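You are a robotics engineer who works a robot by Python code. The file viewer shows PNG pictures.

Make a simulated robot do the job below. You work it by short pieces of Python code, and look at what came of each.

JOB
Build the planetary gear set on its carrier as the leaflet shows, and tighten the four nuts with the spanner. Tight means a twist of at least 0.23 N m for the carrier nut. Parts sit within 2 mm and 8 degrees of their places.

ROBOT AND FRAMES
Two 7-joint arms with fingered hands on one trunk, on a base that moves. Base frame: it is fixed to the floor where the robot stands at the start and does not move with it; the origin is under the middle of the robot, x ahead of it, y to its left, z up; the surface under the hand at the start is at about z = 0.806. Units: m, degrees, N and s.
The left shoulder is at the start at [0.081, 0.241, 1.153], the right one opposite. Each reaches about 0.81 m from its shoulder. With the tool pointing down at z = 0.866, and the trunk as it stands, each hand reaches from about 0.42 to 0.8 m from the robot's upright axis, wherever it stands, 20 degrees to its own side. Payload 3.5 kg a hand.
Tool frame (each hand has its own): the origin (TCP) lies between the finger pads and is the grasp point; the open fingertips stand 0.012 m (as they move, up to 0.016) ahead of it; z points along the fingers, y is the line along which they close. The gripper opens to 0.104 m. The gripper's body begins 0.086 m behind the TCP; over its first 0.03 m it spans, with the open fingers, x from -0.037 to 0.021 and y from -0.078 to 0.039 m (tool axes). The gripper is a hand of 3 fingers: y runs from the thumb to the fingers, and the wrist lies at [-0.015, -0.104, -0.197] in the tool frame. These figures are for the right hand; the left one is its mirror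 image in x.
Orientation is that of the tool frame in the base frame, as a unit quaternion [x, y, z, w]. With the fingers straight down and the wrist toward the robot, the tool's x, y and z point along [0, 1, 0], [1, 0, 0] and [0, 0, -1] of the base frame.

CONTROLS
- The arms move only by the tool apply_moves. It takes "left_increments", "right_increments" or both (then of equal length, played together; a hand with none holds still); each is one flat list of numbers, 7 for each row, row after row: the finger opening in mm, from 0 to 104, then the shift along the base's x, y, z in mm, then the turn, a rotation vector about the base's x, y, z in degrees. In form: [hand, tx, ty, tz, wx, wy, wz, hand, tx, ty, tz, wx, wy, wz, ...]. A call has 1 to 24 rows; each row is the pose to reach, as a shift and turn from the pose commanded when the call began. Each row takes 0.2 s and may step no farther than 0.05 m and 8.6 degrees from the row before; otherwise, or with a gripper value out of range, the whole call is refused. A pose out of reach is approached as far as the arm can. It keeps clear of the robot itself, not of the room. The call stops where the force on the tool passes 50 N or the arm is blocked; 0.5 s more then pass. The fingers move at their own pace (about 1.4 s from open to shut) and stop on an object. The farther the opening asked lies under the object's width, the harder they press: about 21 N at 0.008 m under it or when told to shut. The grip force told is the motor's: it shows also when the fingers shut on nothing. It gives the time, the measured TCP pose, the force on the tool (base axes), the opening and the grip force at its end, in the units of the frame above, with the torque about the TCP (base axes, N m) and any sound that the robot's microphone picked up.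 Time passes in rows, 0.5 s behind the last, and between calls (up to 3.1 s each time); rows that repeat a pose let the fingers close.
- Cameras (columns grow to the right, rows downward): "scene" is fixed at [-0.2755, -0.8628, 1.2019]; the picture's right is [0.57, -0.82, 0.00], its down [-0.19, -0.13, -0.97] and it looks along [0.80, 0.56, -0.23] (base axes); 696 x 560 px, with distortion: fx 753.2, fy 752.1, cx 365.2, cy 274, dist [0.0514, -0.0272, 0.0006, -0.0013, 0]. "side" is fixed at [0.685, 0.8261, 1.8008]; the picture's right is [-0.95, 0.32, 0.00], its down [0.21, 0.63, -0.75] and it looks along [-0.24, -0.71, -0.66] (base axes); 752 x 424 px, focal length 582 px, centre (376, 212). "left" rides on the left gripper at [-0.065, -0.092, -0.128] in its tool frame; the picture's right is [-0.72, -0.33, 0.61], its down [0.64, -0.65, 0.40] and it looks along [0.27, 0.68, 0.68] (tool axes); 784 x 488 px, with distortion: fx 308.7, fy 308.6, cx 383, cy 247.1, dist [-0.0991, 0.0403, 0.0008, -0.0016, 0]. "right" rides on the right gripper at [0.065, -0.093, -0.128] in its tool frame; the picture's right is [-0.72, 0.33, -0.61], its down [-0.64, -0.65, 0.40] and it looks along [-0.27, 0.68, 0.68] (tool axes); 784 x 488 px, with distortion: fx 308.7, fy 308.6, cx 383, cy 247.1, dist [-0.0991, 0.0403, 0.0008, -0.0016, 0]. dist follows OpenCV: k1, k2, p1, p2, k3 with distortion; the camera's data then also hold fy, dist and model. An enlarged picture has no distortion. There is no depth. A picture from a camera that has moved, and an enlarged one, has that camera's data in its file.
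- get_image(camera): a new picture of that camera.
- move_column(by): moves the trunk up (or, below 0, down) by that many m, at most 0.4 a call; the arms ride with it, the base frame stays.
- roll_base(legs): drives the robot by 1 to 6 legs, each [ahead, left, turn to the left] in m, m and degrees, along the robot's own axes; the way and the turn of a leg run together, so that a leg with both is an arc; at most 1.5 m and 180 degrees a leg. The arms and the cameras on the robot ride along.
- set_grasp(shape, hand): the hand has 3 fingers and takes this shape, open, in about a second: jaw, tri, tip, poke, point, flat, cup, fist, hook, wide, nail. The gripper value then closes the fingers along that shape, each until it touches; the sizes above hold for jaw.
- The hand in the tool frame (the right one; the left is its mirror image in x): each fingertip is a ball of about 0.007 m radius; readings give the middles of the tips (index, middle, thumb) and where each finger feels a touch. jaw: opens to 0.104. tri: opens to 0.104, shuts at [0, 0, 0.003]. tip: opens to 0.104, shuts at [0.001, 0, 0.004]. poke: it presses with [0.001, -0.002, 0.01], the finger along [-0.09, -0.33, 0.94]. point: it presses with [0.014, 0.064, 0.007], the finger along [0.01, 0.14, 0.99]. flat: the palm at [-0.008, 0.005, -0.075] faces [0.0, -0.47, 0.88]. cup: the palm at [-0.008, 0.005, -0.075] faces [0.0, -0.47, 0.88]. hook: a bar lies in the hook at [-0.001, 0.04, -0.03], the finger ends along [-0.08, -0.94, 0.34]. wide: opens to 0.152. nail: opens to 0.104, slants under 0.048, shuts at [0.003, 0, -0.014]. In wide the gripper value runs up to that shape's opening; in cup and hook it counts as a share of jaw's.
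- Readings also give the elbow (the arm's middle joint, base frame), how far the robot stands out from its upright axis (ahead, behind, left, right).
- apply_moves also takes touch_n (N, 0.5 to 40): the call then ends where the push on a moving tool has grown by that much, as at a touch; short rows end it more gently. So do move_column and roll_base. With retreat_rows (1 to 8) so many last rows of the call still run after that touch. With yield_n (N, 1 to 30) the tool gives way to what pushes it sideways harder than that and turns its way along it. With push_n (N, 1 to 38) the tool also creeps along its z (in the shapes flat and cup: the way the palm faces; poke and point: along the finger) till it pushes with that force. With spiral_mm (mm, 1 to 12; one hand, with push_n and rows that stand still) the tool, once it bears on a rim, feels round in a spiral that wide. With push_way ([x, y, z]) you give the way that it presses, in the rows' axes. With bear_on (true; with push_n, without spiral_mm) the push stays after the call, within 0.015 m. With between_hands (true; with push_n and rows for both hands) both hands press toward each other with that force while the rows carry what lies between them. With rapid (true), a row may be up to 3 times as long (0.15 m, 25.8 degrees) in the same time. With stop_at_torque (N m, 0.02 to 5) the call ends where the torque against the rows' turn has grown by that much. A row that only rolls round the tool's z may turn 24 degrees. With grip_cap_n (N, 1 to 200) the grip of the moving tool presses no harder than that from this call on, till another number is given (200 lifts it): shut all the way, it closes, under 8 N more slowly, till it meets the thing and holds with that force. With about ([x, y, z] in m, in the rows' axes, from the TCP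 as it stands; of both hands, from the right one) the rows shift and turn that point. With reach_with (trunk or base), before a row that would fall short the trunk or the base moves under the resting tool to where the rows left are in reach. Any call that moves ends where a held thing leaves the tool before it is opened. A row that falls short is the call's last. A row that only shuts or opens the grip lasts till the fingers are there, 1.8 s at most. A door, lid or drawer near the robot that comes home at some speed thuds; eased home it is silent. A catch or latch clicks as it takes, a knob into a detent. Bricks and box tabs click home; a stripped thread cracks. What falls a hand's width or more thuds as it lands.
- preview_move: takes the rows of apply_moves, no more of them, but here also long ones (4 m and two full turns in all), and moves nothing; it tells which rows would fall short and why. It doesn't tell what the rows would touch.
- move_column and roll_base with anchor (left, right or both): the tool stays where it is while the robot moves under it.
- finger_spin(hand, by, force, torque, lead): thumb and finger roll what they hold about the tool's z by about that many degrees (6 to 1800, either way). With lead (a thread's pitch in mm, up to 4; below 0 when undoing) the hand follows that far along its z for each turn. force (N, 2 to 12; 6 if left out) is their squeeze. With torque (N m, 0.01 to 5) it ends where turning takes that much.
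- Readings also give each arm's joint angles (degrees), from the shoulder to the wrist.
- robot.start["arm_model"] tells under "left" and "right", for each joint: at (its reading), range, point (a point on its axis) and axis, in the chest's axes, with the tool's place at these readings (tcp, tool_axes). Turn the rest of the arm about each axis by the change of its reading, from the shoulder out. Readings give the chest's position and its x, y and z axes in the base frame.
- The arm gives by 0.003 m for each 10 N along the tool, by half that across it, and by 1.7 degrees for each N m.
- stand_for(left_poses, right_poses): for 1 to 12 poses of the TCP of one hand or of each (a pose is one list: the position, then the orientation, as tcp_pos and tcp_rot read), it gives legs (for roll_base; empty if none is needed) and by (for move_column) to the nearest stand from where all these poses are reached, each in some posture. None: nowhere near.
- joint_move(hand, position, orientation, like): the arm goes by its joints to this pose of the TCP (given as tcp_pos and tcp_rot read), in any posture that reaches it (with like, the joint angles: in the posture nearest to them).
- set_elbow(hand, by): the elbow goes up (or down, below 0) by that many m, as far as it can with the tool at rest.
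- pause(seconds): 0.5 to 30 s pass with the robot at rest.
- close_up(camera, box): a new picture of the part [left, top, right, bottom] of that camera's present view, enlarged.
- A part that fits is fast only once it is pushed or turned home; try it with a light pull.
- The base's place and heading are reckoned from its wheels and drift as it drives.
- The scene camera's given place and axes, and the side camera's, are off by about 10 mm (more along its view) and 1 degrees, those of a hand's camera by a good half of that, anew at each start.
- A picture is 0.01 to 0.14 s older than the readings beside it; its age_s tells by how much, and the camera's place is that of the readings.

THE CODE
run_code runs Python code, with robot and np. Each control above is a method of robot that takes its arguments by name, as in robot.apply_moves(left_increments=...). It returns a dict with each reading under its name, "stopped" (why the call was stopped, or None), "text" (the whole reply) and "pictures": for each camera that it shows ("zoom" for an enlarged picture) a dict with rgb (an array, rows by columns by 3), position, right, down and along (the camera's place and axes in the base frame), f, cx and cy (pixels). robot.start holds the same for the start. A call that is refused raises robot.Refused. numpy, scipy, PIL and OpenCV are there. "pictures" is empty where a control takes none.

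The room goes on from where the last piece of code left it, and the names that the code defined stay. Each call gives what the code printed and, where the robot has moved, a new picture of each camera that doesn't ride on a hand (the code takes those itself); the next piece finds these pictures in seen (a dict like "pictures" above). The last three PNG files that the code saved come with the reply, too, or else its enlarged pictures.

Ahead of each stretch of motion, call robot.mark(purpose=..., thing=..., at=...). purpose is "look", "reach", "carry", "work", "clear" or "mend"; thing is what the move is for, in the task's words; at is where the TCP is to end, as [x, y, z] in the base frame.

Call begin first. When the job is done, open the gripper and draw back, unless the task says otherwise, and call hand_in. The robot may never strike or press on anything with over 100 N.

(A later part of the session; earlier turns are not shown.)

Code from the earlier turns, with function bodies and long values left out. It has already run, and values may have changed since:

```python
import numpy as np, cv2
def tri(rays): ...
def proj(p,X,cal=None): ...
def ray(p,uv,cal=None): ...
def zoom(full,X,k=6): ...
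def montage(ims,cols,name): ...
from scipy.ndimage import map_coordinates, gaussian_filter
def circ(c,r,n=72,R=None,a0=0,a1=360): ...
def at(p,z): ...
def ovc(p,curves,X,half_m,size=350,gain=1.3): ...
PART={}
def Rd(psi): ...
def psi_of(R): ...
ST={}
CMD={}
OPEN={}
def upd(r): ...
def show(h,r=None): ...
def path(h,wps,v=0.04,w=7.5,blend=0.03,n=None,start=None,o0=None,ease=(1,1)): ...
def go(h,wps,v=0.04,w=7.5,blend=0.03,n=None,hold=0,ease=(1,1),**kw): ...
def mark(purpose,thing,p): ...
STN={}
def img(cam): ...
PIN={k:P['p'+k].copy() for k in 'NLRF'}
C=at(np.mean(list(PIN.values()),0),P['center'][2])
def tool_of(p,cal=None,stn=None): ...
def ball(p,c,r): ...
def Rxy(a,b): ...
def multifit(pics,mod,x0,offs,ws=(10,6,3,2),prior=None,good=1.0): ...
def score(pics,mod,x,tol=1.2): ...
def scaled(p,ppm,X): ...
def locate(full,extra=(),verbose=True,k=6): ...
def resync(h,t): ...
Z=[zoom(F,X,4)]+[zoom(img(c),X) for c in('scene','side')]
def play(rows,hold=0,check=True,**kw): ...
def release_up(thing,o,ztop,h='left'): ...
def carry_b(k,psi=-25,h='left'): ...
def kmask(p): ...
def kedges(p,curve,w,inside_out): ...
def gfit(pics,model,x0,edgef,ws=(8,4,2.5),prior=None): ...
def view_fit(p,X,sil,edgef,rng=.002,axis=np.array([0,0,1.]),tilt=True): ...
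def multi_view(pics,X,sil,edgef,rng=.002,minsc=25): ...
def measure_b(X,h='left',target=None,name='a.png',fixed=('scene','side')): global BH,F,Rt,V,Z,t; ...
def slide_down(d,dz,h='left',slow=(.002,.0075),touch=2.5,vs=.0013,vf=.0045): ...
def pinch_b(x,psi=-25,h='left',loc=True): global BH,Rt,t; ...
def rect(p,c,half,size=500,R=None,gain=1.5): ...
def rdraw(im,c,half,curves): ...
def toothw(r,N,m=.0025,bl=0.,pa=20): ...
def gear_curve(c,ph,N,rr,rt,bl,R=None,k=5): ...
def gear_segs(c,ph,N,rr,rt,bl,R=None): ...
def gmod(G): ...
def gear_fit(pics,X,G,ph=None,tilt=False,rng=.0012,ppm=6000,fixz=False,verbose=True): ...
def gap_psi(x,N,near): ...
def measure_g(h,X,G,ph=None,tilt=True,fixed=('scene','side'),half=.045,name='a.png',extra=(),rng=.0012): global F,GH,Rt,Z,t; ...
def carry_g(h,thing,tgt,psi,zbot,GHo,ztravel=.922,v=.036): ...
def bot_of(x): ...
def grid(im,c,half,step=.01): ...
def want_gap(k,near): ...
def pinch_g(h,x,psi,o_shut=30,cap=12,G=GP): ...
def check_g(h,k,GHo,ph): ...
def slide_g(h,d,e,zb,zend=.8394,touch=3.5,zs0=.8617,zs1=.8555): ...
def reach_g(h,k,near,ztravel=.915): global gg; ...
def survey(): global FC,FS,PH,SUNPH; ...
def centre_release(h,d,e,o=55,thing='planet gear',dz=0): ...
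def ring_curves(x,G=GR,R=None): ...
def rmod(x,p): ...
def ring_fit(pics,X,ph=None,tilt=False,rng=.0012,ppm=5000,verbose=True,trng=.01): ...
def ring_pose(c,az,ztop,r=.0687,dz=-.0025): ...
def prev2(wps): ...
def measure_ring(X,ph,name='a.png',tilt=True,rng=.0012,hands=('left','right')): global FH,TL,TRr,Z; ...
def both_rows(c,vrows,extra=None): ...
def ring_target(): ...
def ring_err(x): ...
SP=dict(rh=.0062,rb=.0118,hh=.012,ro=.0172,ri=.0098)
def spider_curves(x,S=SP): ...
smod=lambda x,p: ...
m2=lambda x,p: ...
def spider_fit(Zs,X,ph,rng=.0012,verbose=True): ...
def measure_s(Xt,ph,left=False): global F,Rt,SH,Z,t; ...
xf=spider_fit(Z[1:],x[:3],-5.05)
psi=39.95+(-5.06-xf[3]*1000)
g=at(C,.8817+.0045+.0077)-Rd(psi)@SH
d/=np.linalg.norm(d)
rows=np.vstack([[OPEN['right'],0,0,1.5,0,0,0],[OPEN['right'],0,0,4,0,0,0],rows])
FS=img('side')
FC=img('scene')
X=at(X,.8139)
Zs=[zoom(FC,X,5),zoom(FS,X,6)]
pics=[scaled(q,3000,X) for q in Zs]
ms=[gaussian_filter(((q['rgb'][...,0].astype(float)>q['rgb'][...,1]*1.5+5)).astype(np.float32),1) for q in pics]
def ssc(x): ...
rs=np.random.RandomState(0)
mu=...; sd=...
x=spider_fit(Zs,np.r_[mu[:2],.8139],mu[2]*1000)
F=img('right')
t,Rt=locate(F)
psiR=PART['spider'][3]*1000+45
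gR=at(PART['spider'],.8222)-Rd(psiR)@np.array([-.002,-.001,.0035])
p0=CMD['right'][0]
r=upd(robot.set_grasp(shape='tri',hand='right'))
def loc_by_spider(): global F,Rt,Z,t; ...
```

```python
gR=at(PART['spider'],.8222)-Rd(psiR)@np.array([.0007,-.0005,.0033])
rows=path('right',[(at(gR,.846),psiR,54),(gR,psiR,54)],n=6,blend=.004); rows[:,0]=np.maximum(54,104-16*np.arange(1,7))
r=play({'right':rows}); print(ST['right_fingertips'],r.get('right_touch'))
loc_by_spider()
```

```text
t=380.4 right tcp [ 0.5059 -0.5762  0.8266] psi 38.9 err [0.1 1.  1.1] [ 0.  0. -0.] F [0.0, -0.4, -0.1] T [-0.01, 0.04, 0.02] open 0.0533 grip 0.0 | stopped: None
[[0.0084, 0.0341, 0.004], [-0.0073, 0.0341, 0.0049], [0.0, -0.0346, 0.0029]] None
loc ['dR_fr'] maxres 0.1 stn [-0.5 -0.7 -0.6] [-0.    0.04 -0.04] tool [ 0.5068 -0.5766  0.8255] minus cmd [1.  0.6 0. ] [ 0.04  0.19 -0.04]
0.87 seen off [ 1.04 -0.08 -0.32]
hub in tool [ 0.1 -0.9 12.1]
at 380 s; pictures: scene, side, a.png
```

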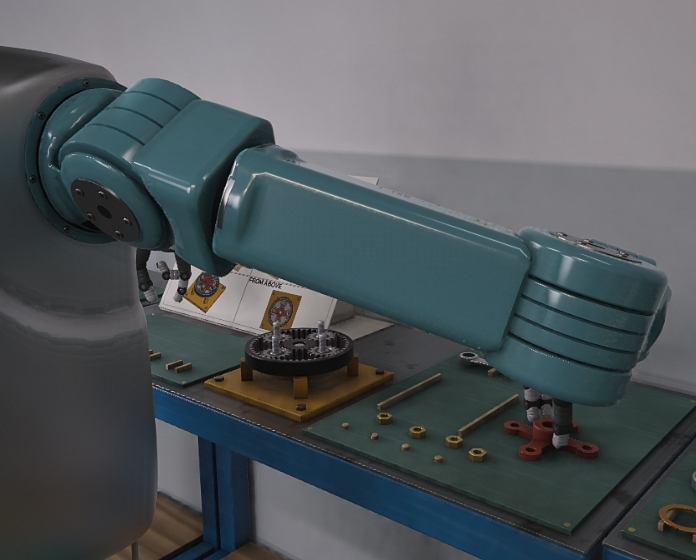

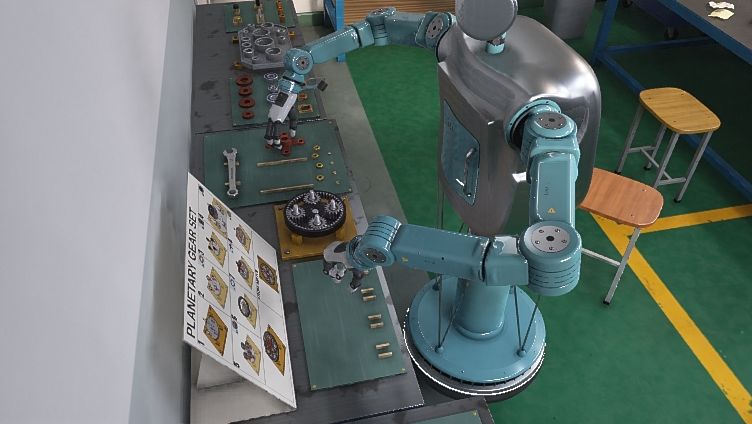

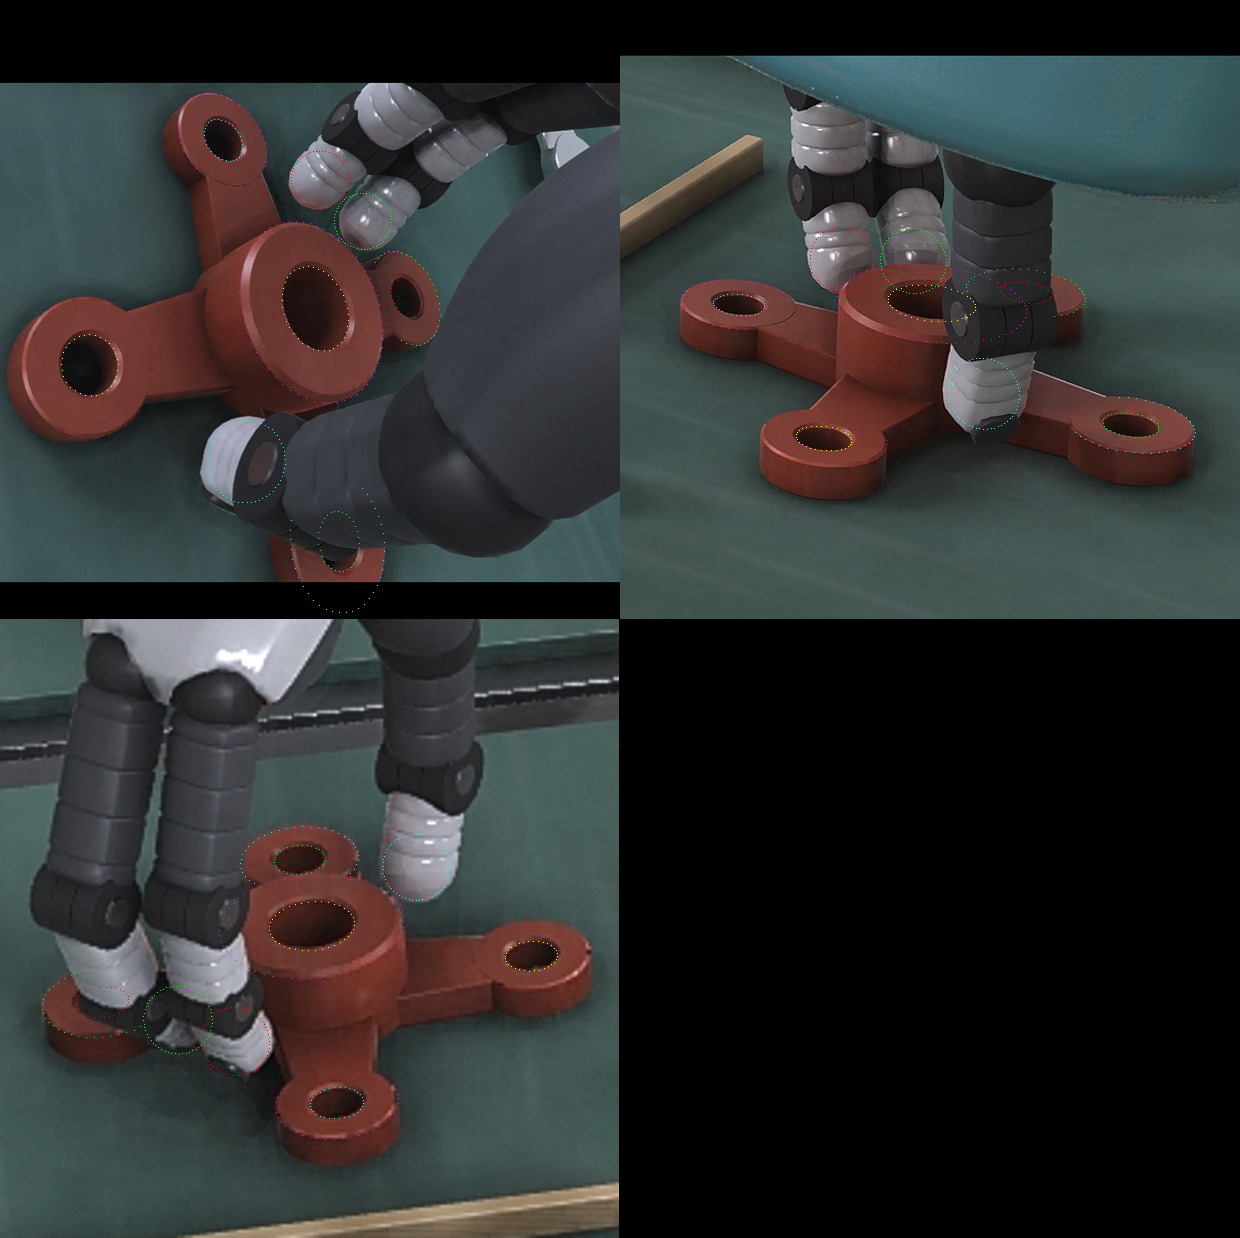

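```python
r=play({'right':np.array([[24,0,0,0,0,0,0.]])},hold=3,grip_cap_n=12); print(ST['right_fingertips'],r.get('right_touch'))
assert all(r.get('right_touch'))
mark('carry','spider',at(C,.8795))
r=play({'right':np.array([[24,0,0,z,0,0,0.] for z in(1.5,4,7.5,10)])}); print(ST['right_fingertips'],r.get('right_touch'))
x=measure_s(np.array([.0001,-.0009,.012]),-6.05); xf=spider_fit(Z[1:],x[:3],x[3]*1000)
```

```text
t=381.9 right tcp [ 0.506  -0.5764  0.8267] psi 38.8 err [0.3 0.1 0.8] [ 0.1 -0.  -0.1] F [1.8, 0.2, -0.6] T [0.03, -0.02, 0.05] open 0.032 grip 12.0 | stopped: None
[[0.0091, 0.022, 0.0042], [-0.0077, 0.0228, 0.0024], [-0.0006, -0.0237, 0.0035]] [[0.008, 0.0186, 0.0042], [-0.0068, 0.0186, 0.0027], [0.0002, -0.0186, 0.003]]
t=383.1 right tcp [ 0.5048 -0.5763  0.8354] psi 39.0 err [-0.9  0.2 -0.5] [-0. -0.  0.] F [0.7, 0.2, -2.8] T [-0.02, 0.02, -0.01] open 0.0314 grip 11.4 | stopped: None
[[0.0091, 0.022, 0.0042], [-0.0072, 0.0224, 0.0034], [-0.0006, -0.0237, 0.0035]] [[0.0069, 0.0179, 0.0044], [-0.0074, 0.0176, 0.0033], [0.0, -0.0187, 0.0031]]
loc ['dR_fr'] maxres 0.0 stn [ 0.2  0.7 -0.1] [ 0.02 -0.    0.04] tool [ 0.5056 -0.5773  0.8356] minus cmd [-0.2 -0.7 -0.3] [0.03 0.08 0.01]
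 spider [ 0.5053 -0.5771  0.8223] angle -5.82 tilt [0.12 0.15] [0.59, 0.59, 0.85]
 in tool [ 0.3 -0.1 13.3]
 spider [ 0.5049 -0.5771  0.8222] angle -5.85 tilt [0.08 0.31] [0.62, 0.87]
at 383 s; pictures: scene, side, a.png
```

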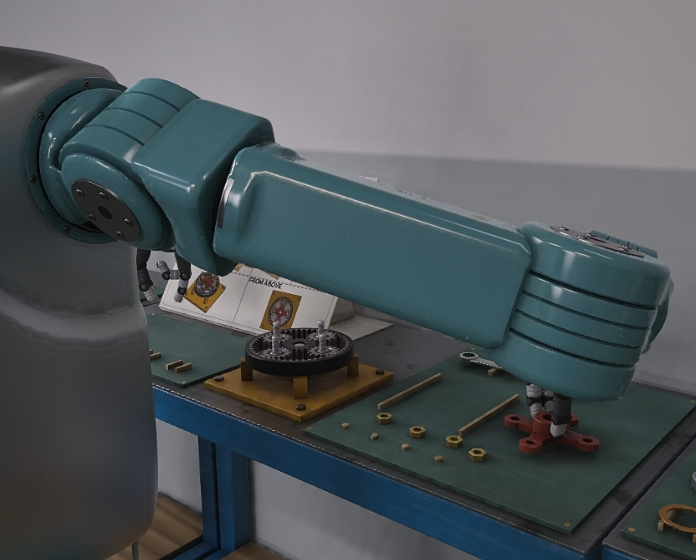

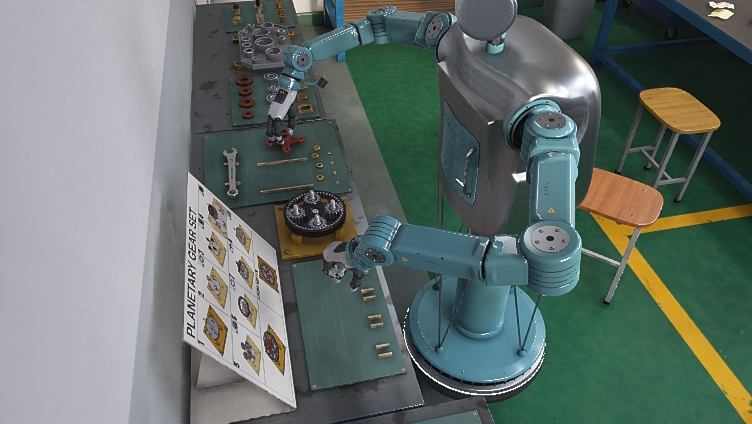

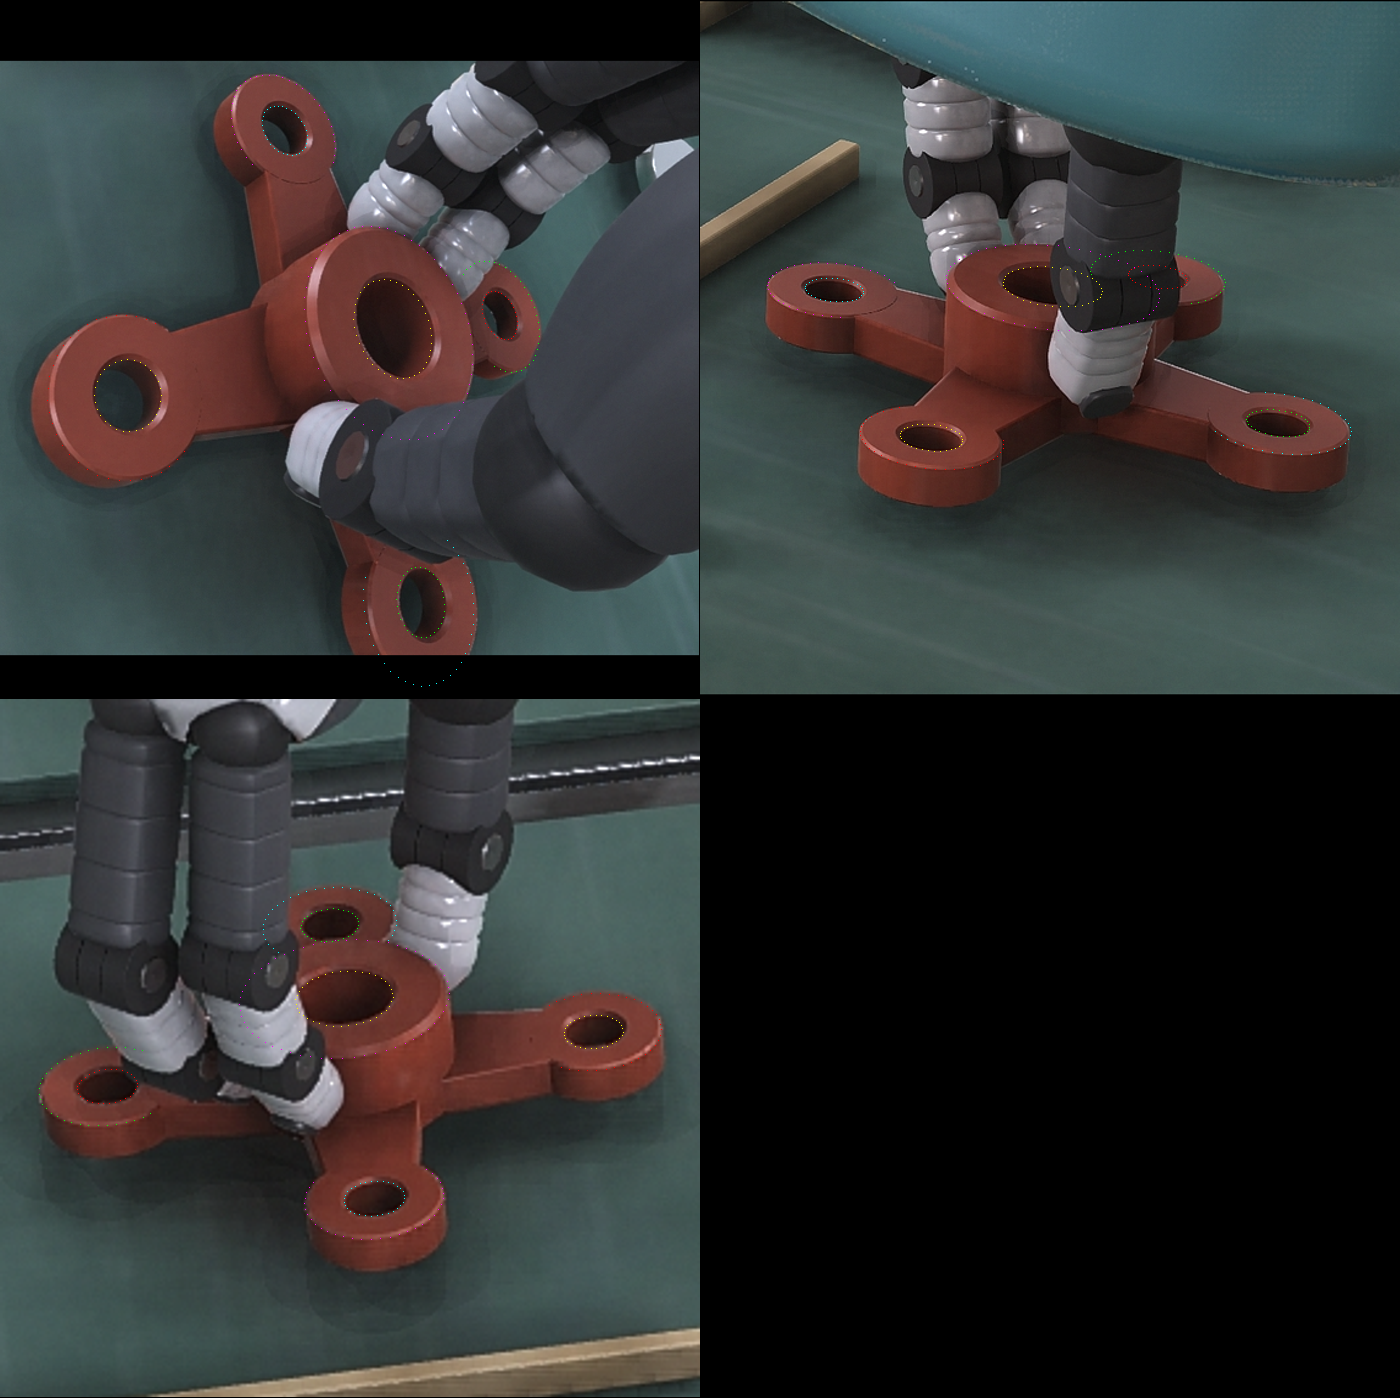

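```python
resync('right',t+xf[:3]-x[:3])
psi=psi_of(CMD['right'][1])+(-5.06-xf[3]*1000); g=at(C,.8817+.0045+.0077)-Rd(psi)@SH; p0=CMD['right'][0]
d=at(g,0)-at(p0,0); d/=np.linalg.norm(d)
rows=path('right',[(at(p0,.86)+d*.005,None,None),(at(p0,.925)+d*.12,None,None),(at(g,.925),psi,None),(g,psi,None)],v=.028,blend=.03); print(len(rows))
r=play({'right':rows}); print(ST['right_fingertips'],r.get('right_touch'))
def spider_err(x):
    n=Rxy(x[4]*10,x[5]*10)[:,2]; b=x[:3]-n*.0077; e=-5.06-x[3]*1000
    print('C minus bottom',((C-b)*1000).round(2)[:2],'bottom z %.4f'%b[2],'turn %.2f'%e); return b,e
if not r['stopped']: x=measure_s(SH.copy(),-5.06); b,e=spider_err(x); xf=spider_fit(Z[1:],x[:3],x[3]*1000); spider_err(xf)
```

```text
19
t=387.3 right tcp [ 0.5007 -0.2109  0.9077] psi 39.7 err [1.6 0.8 0.5] [ 0.1 -0.2 -0.1] F [0.9, 0.0, -3.9] T [-0.04, 0.0, 0.0] open 0.0315 grip 11.7 | stopped: None
[[0.0091, 0.022, 0.0042], [-0.0072, 0.0224, 0.0034], [-0.0006, -0.0237, 0.0035]] [[0.0071, 0.0181, 0.004], [-0.0061, 0.0176, 0.0035], [0.0001, -0.0189, 0.0034]]
loc ['dL_nr', 'dL_fr'] maxres 0.1 stn [-1.   0.6 -0.5] [0.01 0.02 0.08] tool [ 0.5009 -0.2108  0.9077] minus cmd [1.8 0.9 0.5] [ 0.04 -0.02  0.14]
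 spider [ 0.5002 -0.2107  0.8952] angle -4.77 tilt [0.07 0.45] [0.78, 0.61, 0.73]
 in tool [ 0.6 -0.5 12.5]
C minus bottom [-1.26 -0.87] bottom z 0.8875 turn -0.29
 spider [ 0.5    -0.2102  0.8954] angle -4.93 tilt [0.04 0.31] [0.7, 0.78]
C minus bottom [-1.15 -1.31] bottom z 0.8877 turn -0.13
at 387 s; pictures: scene, side, a.png
```

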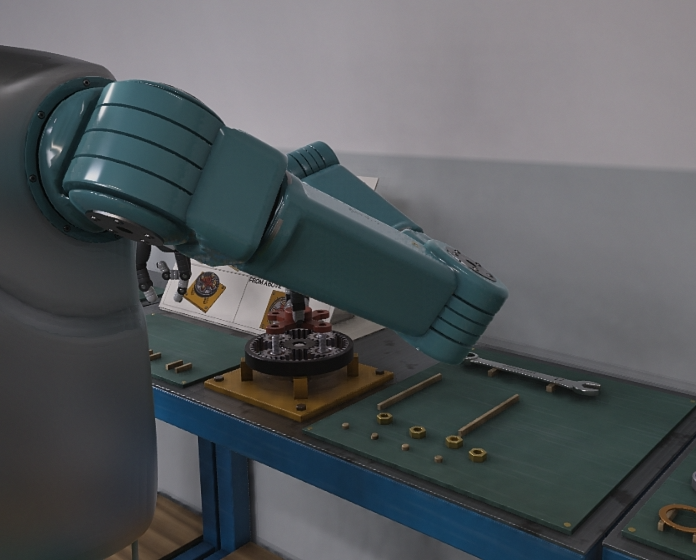

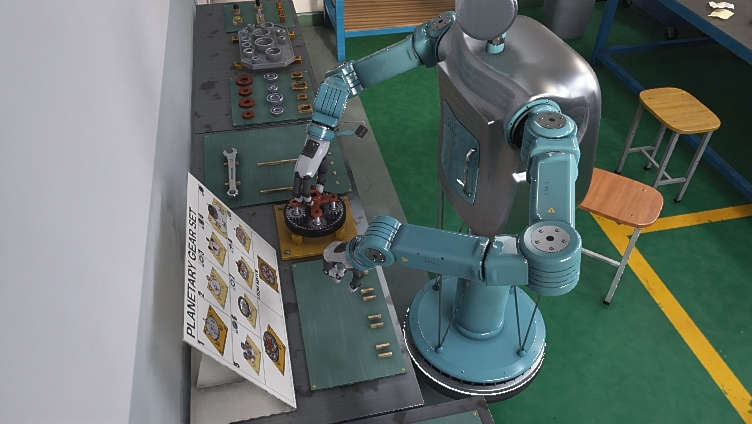

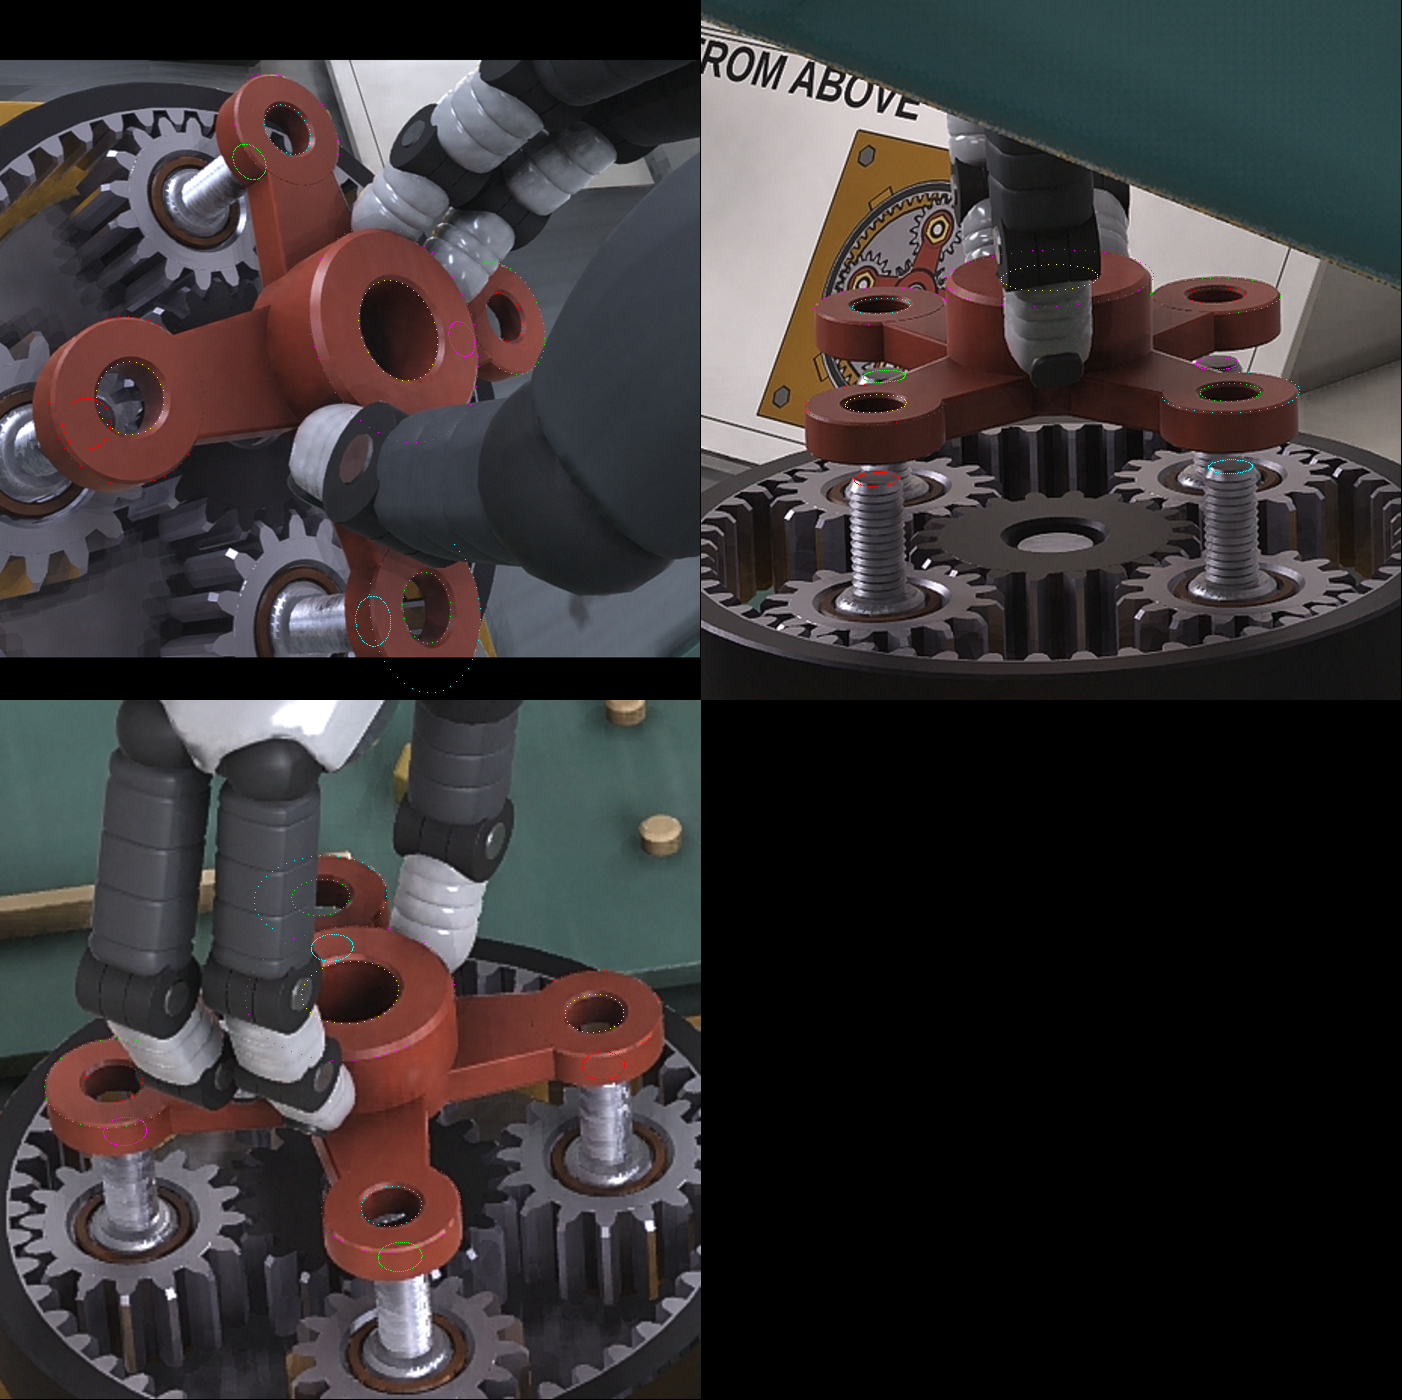

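```python
b,e=spider_err(xf); d=(C-b)*1000
r=play({'right':np.array([[24,d[0],d[1],-2,0,0,-.18],[24,d[0],d[1],-4.6,0,0,-.18]])})
x=measure_s(SH.copy(),-5.06); spider_err(x); xf=spider_fit(Z[1:],x[:3],x[3]*1000); b,e=spider_err(xf)
```

```text
C minus bottom [-1.15 -1.31] bottom z 0.8877 turn -0.13
t=388.0 right tcp [ 0.4998 -0.2132  0.9026] psi 39.7 err [ 0.1 -1.  -0.5] [ 0.1 -0.2  0.1] F [-0.1, 0.0, -3.6] T [-0.02, 0.02, -0.02] open 0.0315 grip 12.0 | stopped: None
loc ['dL_nr', 'dL_fr'] maxres 0.2 stn [-0.5  0.1 -1. ] [-0.02  0.01  0.07] tool [ 0.4998 -0.2122  0.9016] minus cmd [ 0.  -0.1 -1.5] [ 0.14 -0.04  0.3 ]
 spider [ 0.4991 -0.2123  0.8894] angle -3.70 tilt [-0.1   0.68] [0.69, 0.6, 0.69]
 in tool [ 0.4 -0.6 12.2]
C minus bottom [-0.14  0.81] bottom z 0.8817 turn -1.36
 spider [ 0.4991 -0.2121  0.8896] angle -3.66 tilt [-0.16  0.49] [0.66, 0.71]
C minus bottom [-0.2   0.54] bottom z 0.8819 turn -1.40
at 388 s; pictures: scene, side, a.png
```

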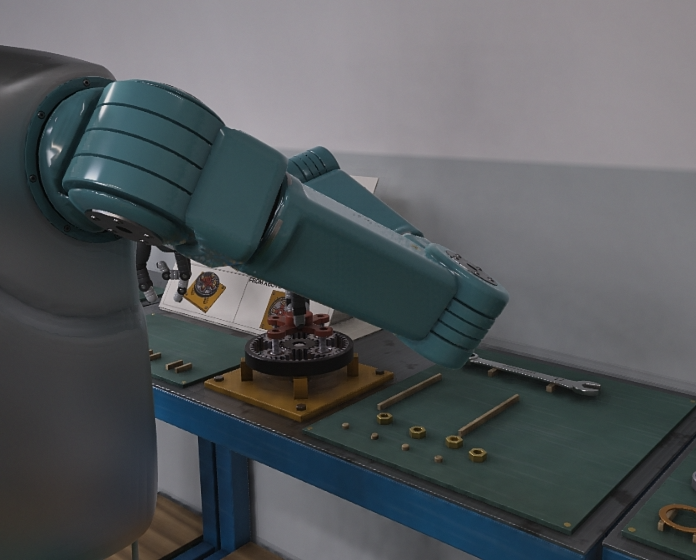

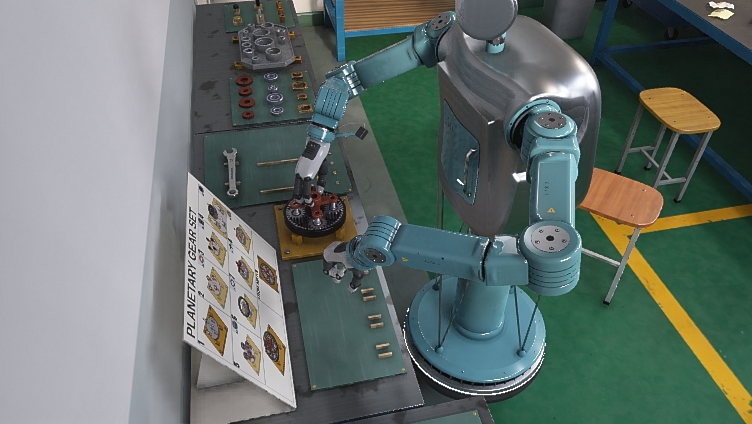

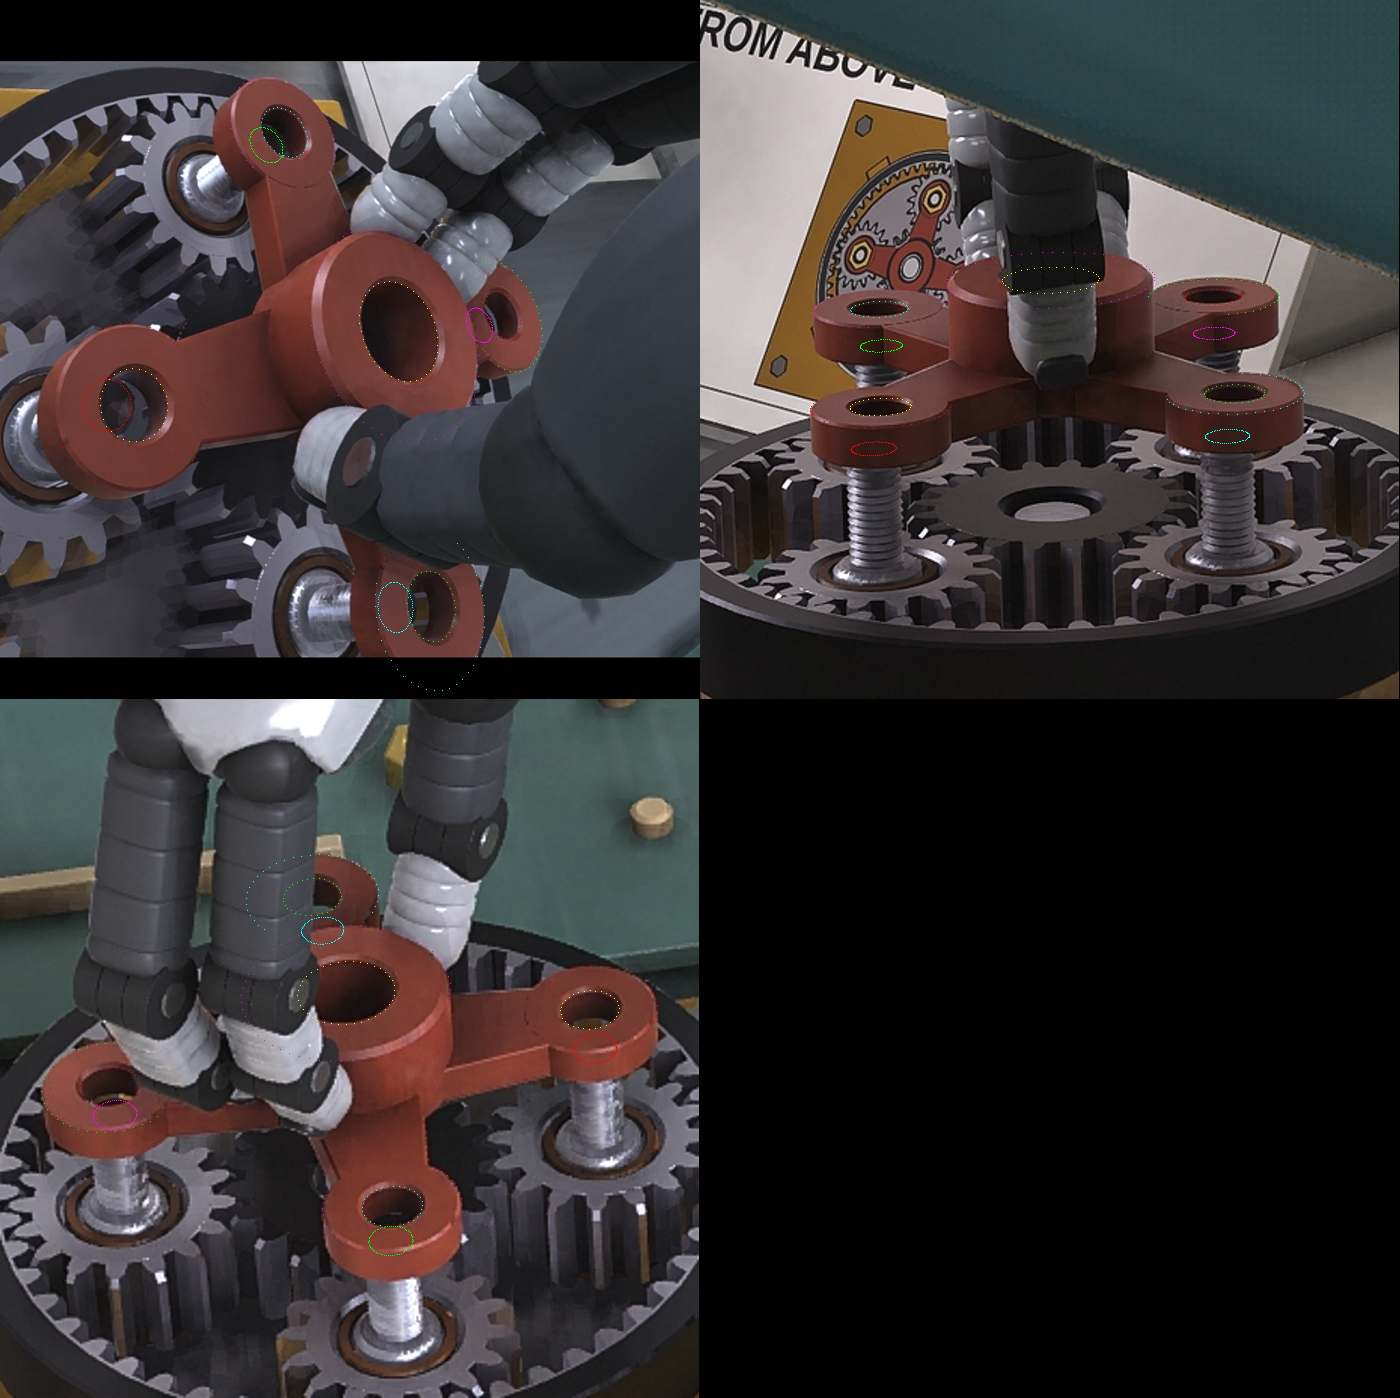

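```python
r=play({'right':np.array([[24,-.1,.3,0,0,0,-.6],[24,-.15,.5,0,0,0,-1.2]])}); print(ST['right_fingertips'],r.get('right_touch'))
x=measure_s(SH.copy(),-5.06); spider_err(x); xf=spider_fit(Z[1:],x[:3],x[3]*1000); b,e=spider_err(xf)
```

```text
t=388.8 right tcp [ 0.4996 -0.2117  0.9031] psi 38.3 err [-0.   0.   1.5] [-0.  -0.1 -0.1] F [-0.9, -0.7, -3.1] T [0.01, -0.01, -0.01] open 0.0315 grip 11.9 | stopped: None
[[0.0091, 0.022, 0.0042], [-0.0086, 0.0223, 0.004], [-0.0013, -0.0237, 0.0028]] [[0.0079, 0.0185, 0.0036], [-0.0068, 0.0186, 0.0033], [-0.001, -0.0188, 0.0036]]
loc ['dL_nr', 'dL_fr'] maxres 0.1 stn [-0.8  0.2 -1. ] [-0.01  0.03  0.07] tool [ 0.4994 -0.2112  0.9024] minus cmd [-0.2  0.5  0.8] [-0.04 -0.04 -0.02]
 spider [ 0.499  -0.2114  0.8898] angle -5.02 tilt [-0.2   0.88] [0.8, 0.55, 0.65]
 in tool [ 0.2 -0.5 12.6]
C minus bottom [-0.01 -0.15] bottom z 0.8821 turn -0.04
 spider [ 0.4985 -0.211   0.8898] angle -5.14 tilt [-0.07  0.8 ] [0.63, 0.75]
C minus bottom [ 0.41 -0.53] bottom z 0.8821 turn 0.08
at 389 s; pictures: scene, side, a.png
```

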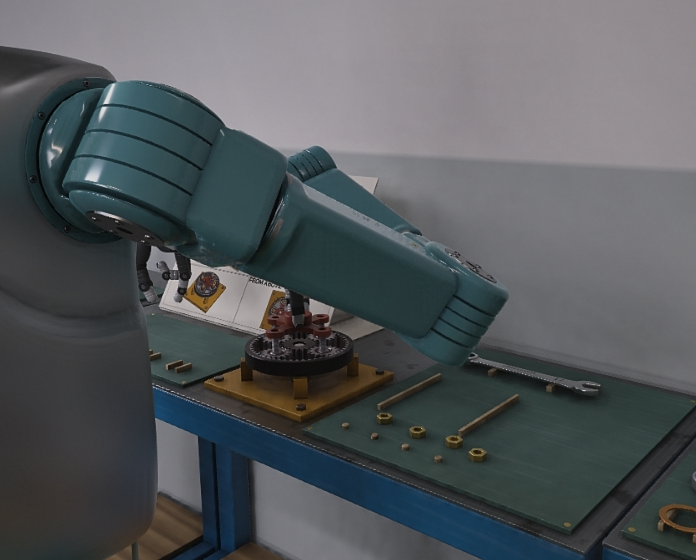

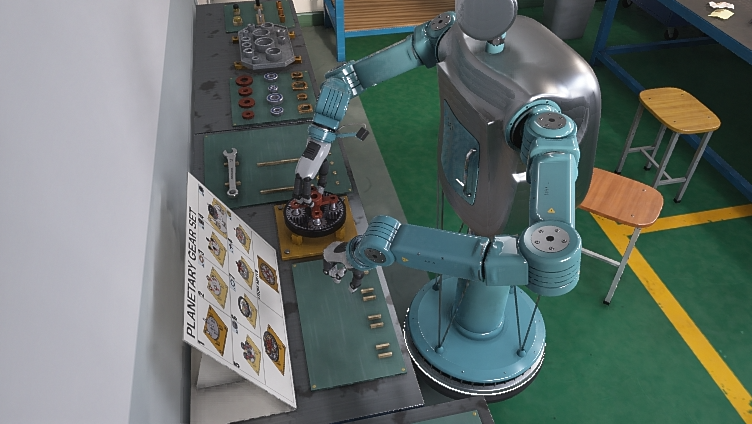

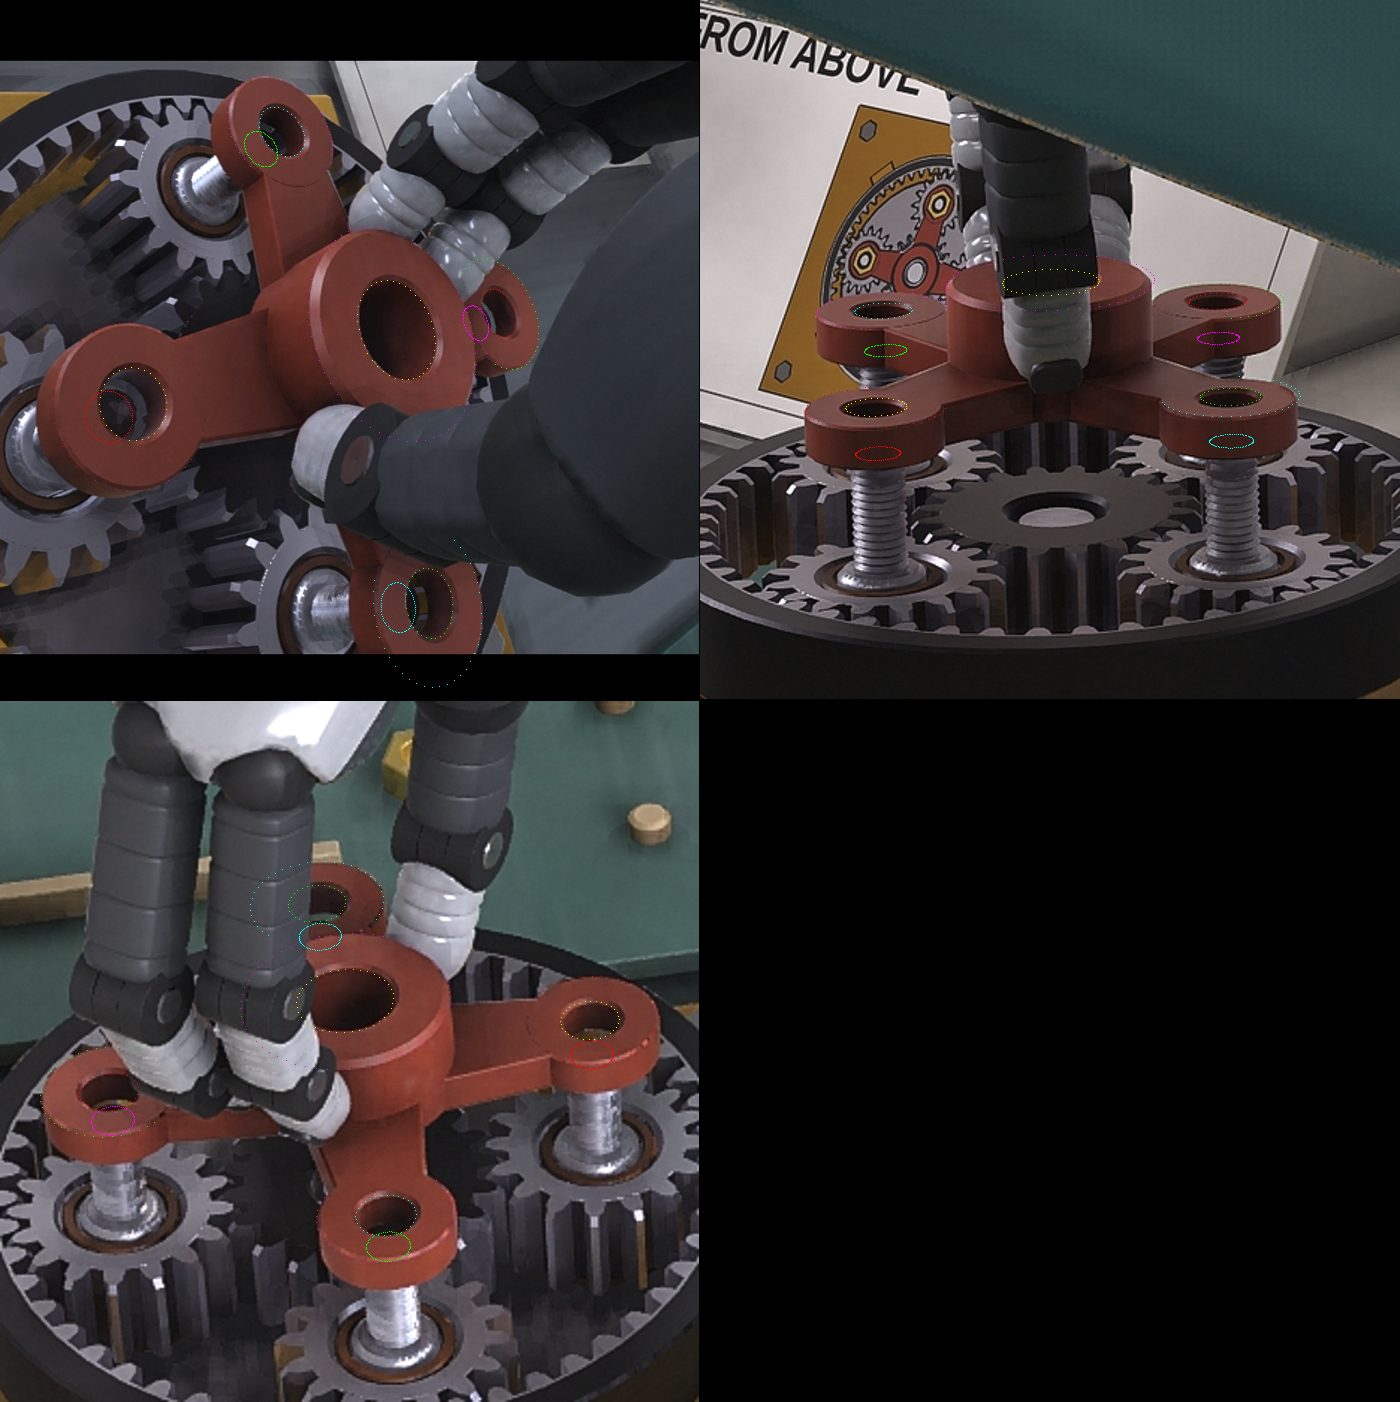

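```python
zs=[-.6,-1.6,-2.7,-3.9,-5.5,-9,-13,-17,-20,-21.5]
r=play({'right':np.array([[24,.3,-.35,z,0,0,0] for z in zs])},touch_n=3.5); print(ST['right_fingertips'],r.get('right_touch'))
x=measure_s(SH.copy(),-5.06); spider_err(x); xf=spider_fit(Z[1:],x[:3],x[3]*1000); b,e=spider_err(xf)
```

```text
t=391.3 right tcp [ 0.4984 -0.2121  0.8809] psi 38.3 err [-1.3 -0.5 -0. ] [ 0.1 -0.  -0.1] F [1.7, -0.3, -2.1] T [0.02, 0.02, -0.02] open 0.0314 grip 12.0 | stopped: None
[[0.0091, 0.022, 0.0042], [-0.0086, 0.0223, 0.004], [-0.0002, -0.0253, 0.0023]] [[0.007, 0.0177, 0.0045], [-0.0078, 0.0178, 0.0045], [-0.0009, -0.0192, 0.003]]
loc ['dL_nr', 'dL_fr', 'N', 'L', 'R', 'F'] maxres 1.1 stn [-2.7 -0.2 -1.9] [ 0.09 -0.16 -0.13] tool [ 0.4982 -0.2117  0.8803] minus cmd [-1.5 -0.2 -0.6] [ 0.23 -0.11 -0.11]
 spider [ 0.4979 -0.212   0.868 ] angle -5.11 tilt [ 0.16 -0.37] [0.57, 0.68, 0.66]
 in tool [-0.  -0.4 12.2]
C minus bottom [0.86 0.38] bottom z 0.8603 turn 0.05
 spider [ 0.4982 -0.2119  0.8681] angle -5.07 tilt [ 0.24 -0.35] [0.66, 0.67]
C minus bottom [0.58 0.3 ] bottom z 0.8604 turn 0.01
at 391 s; pictures: scene, side, a.png
```

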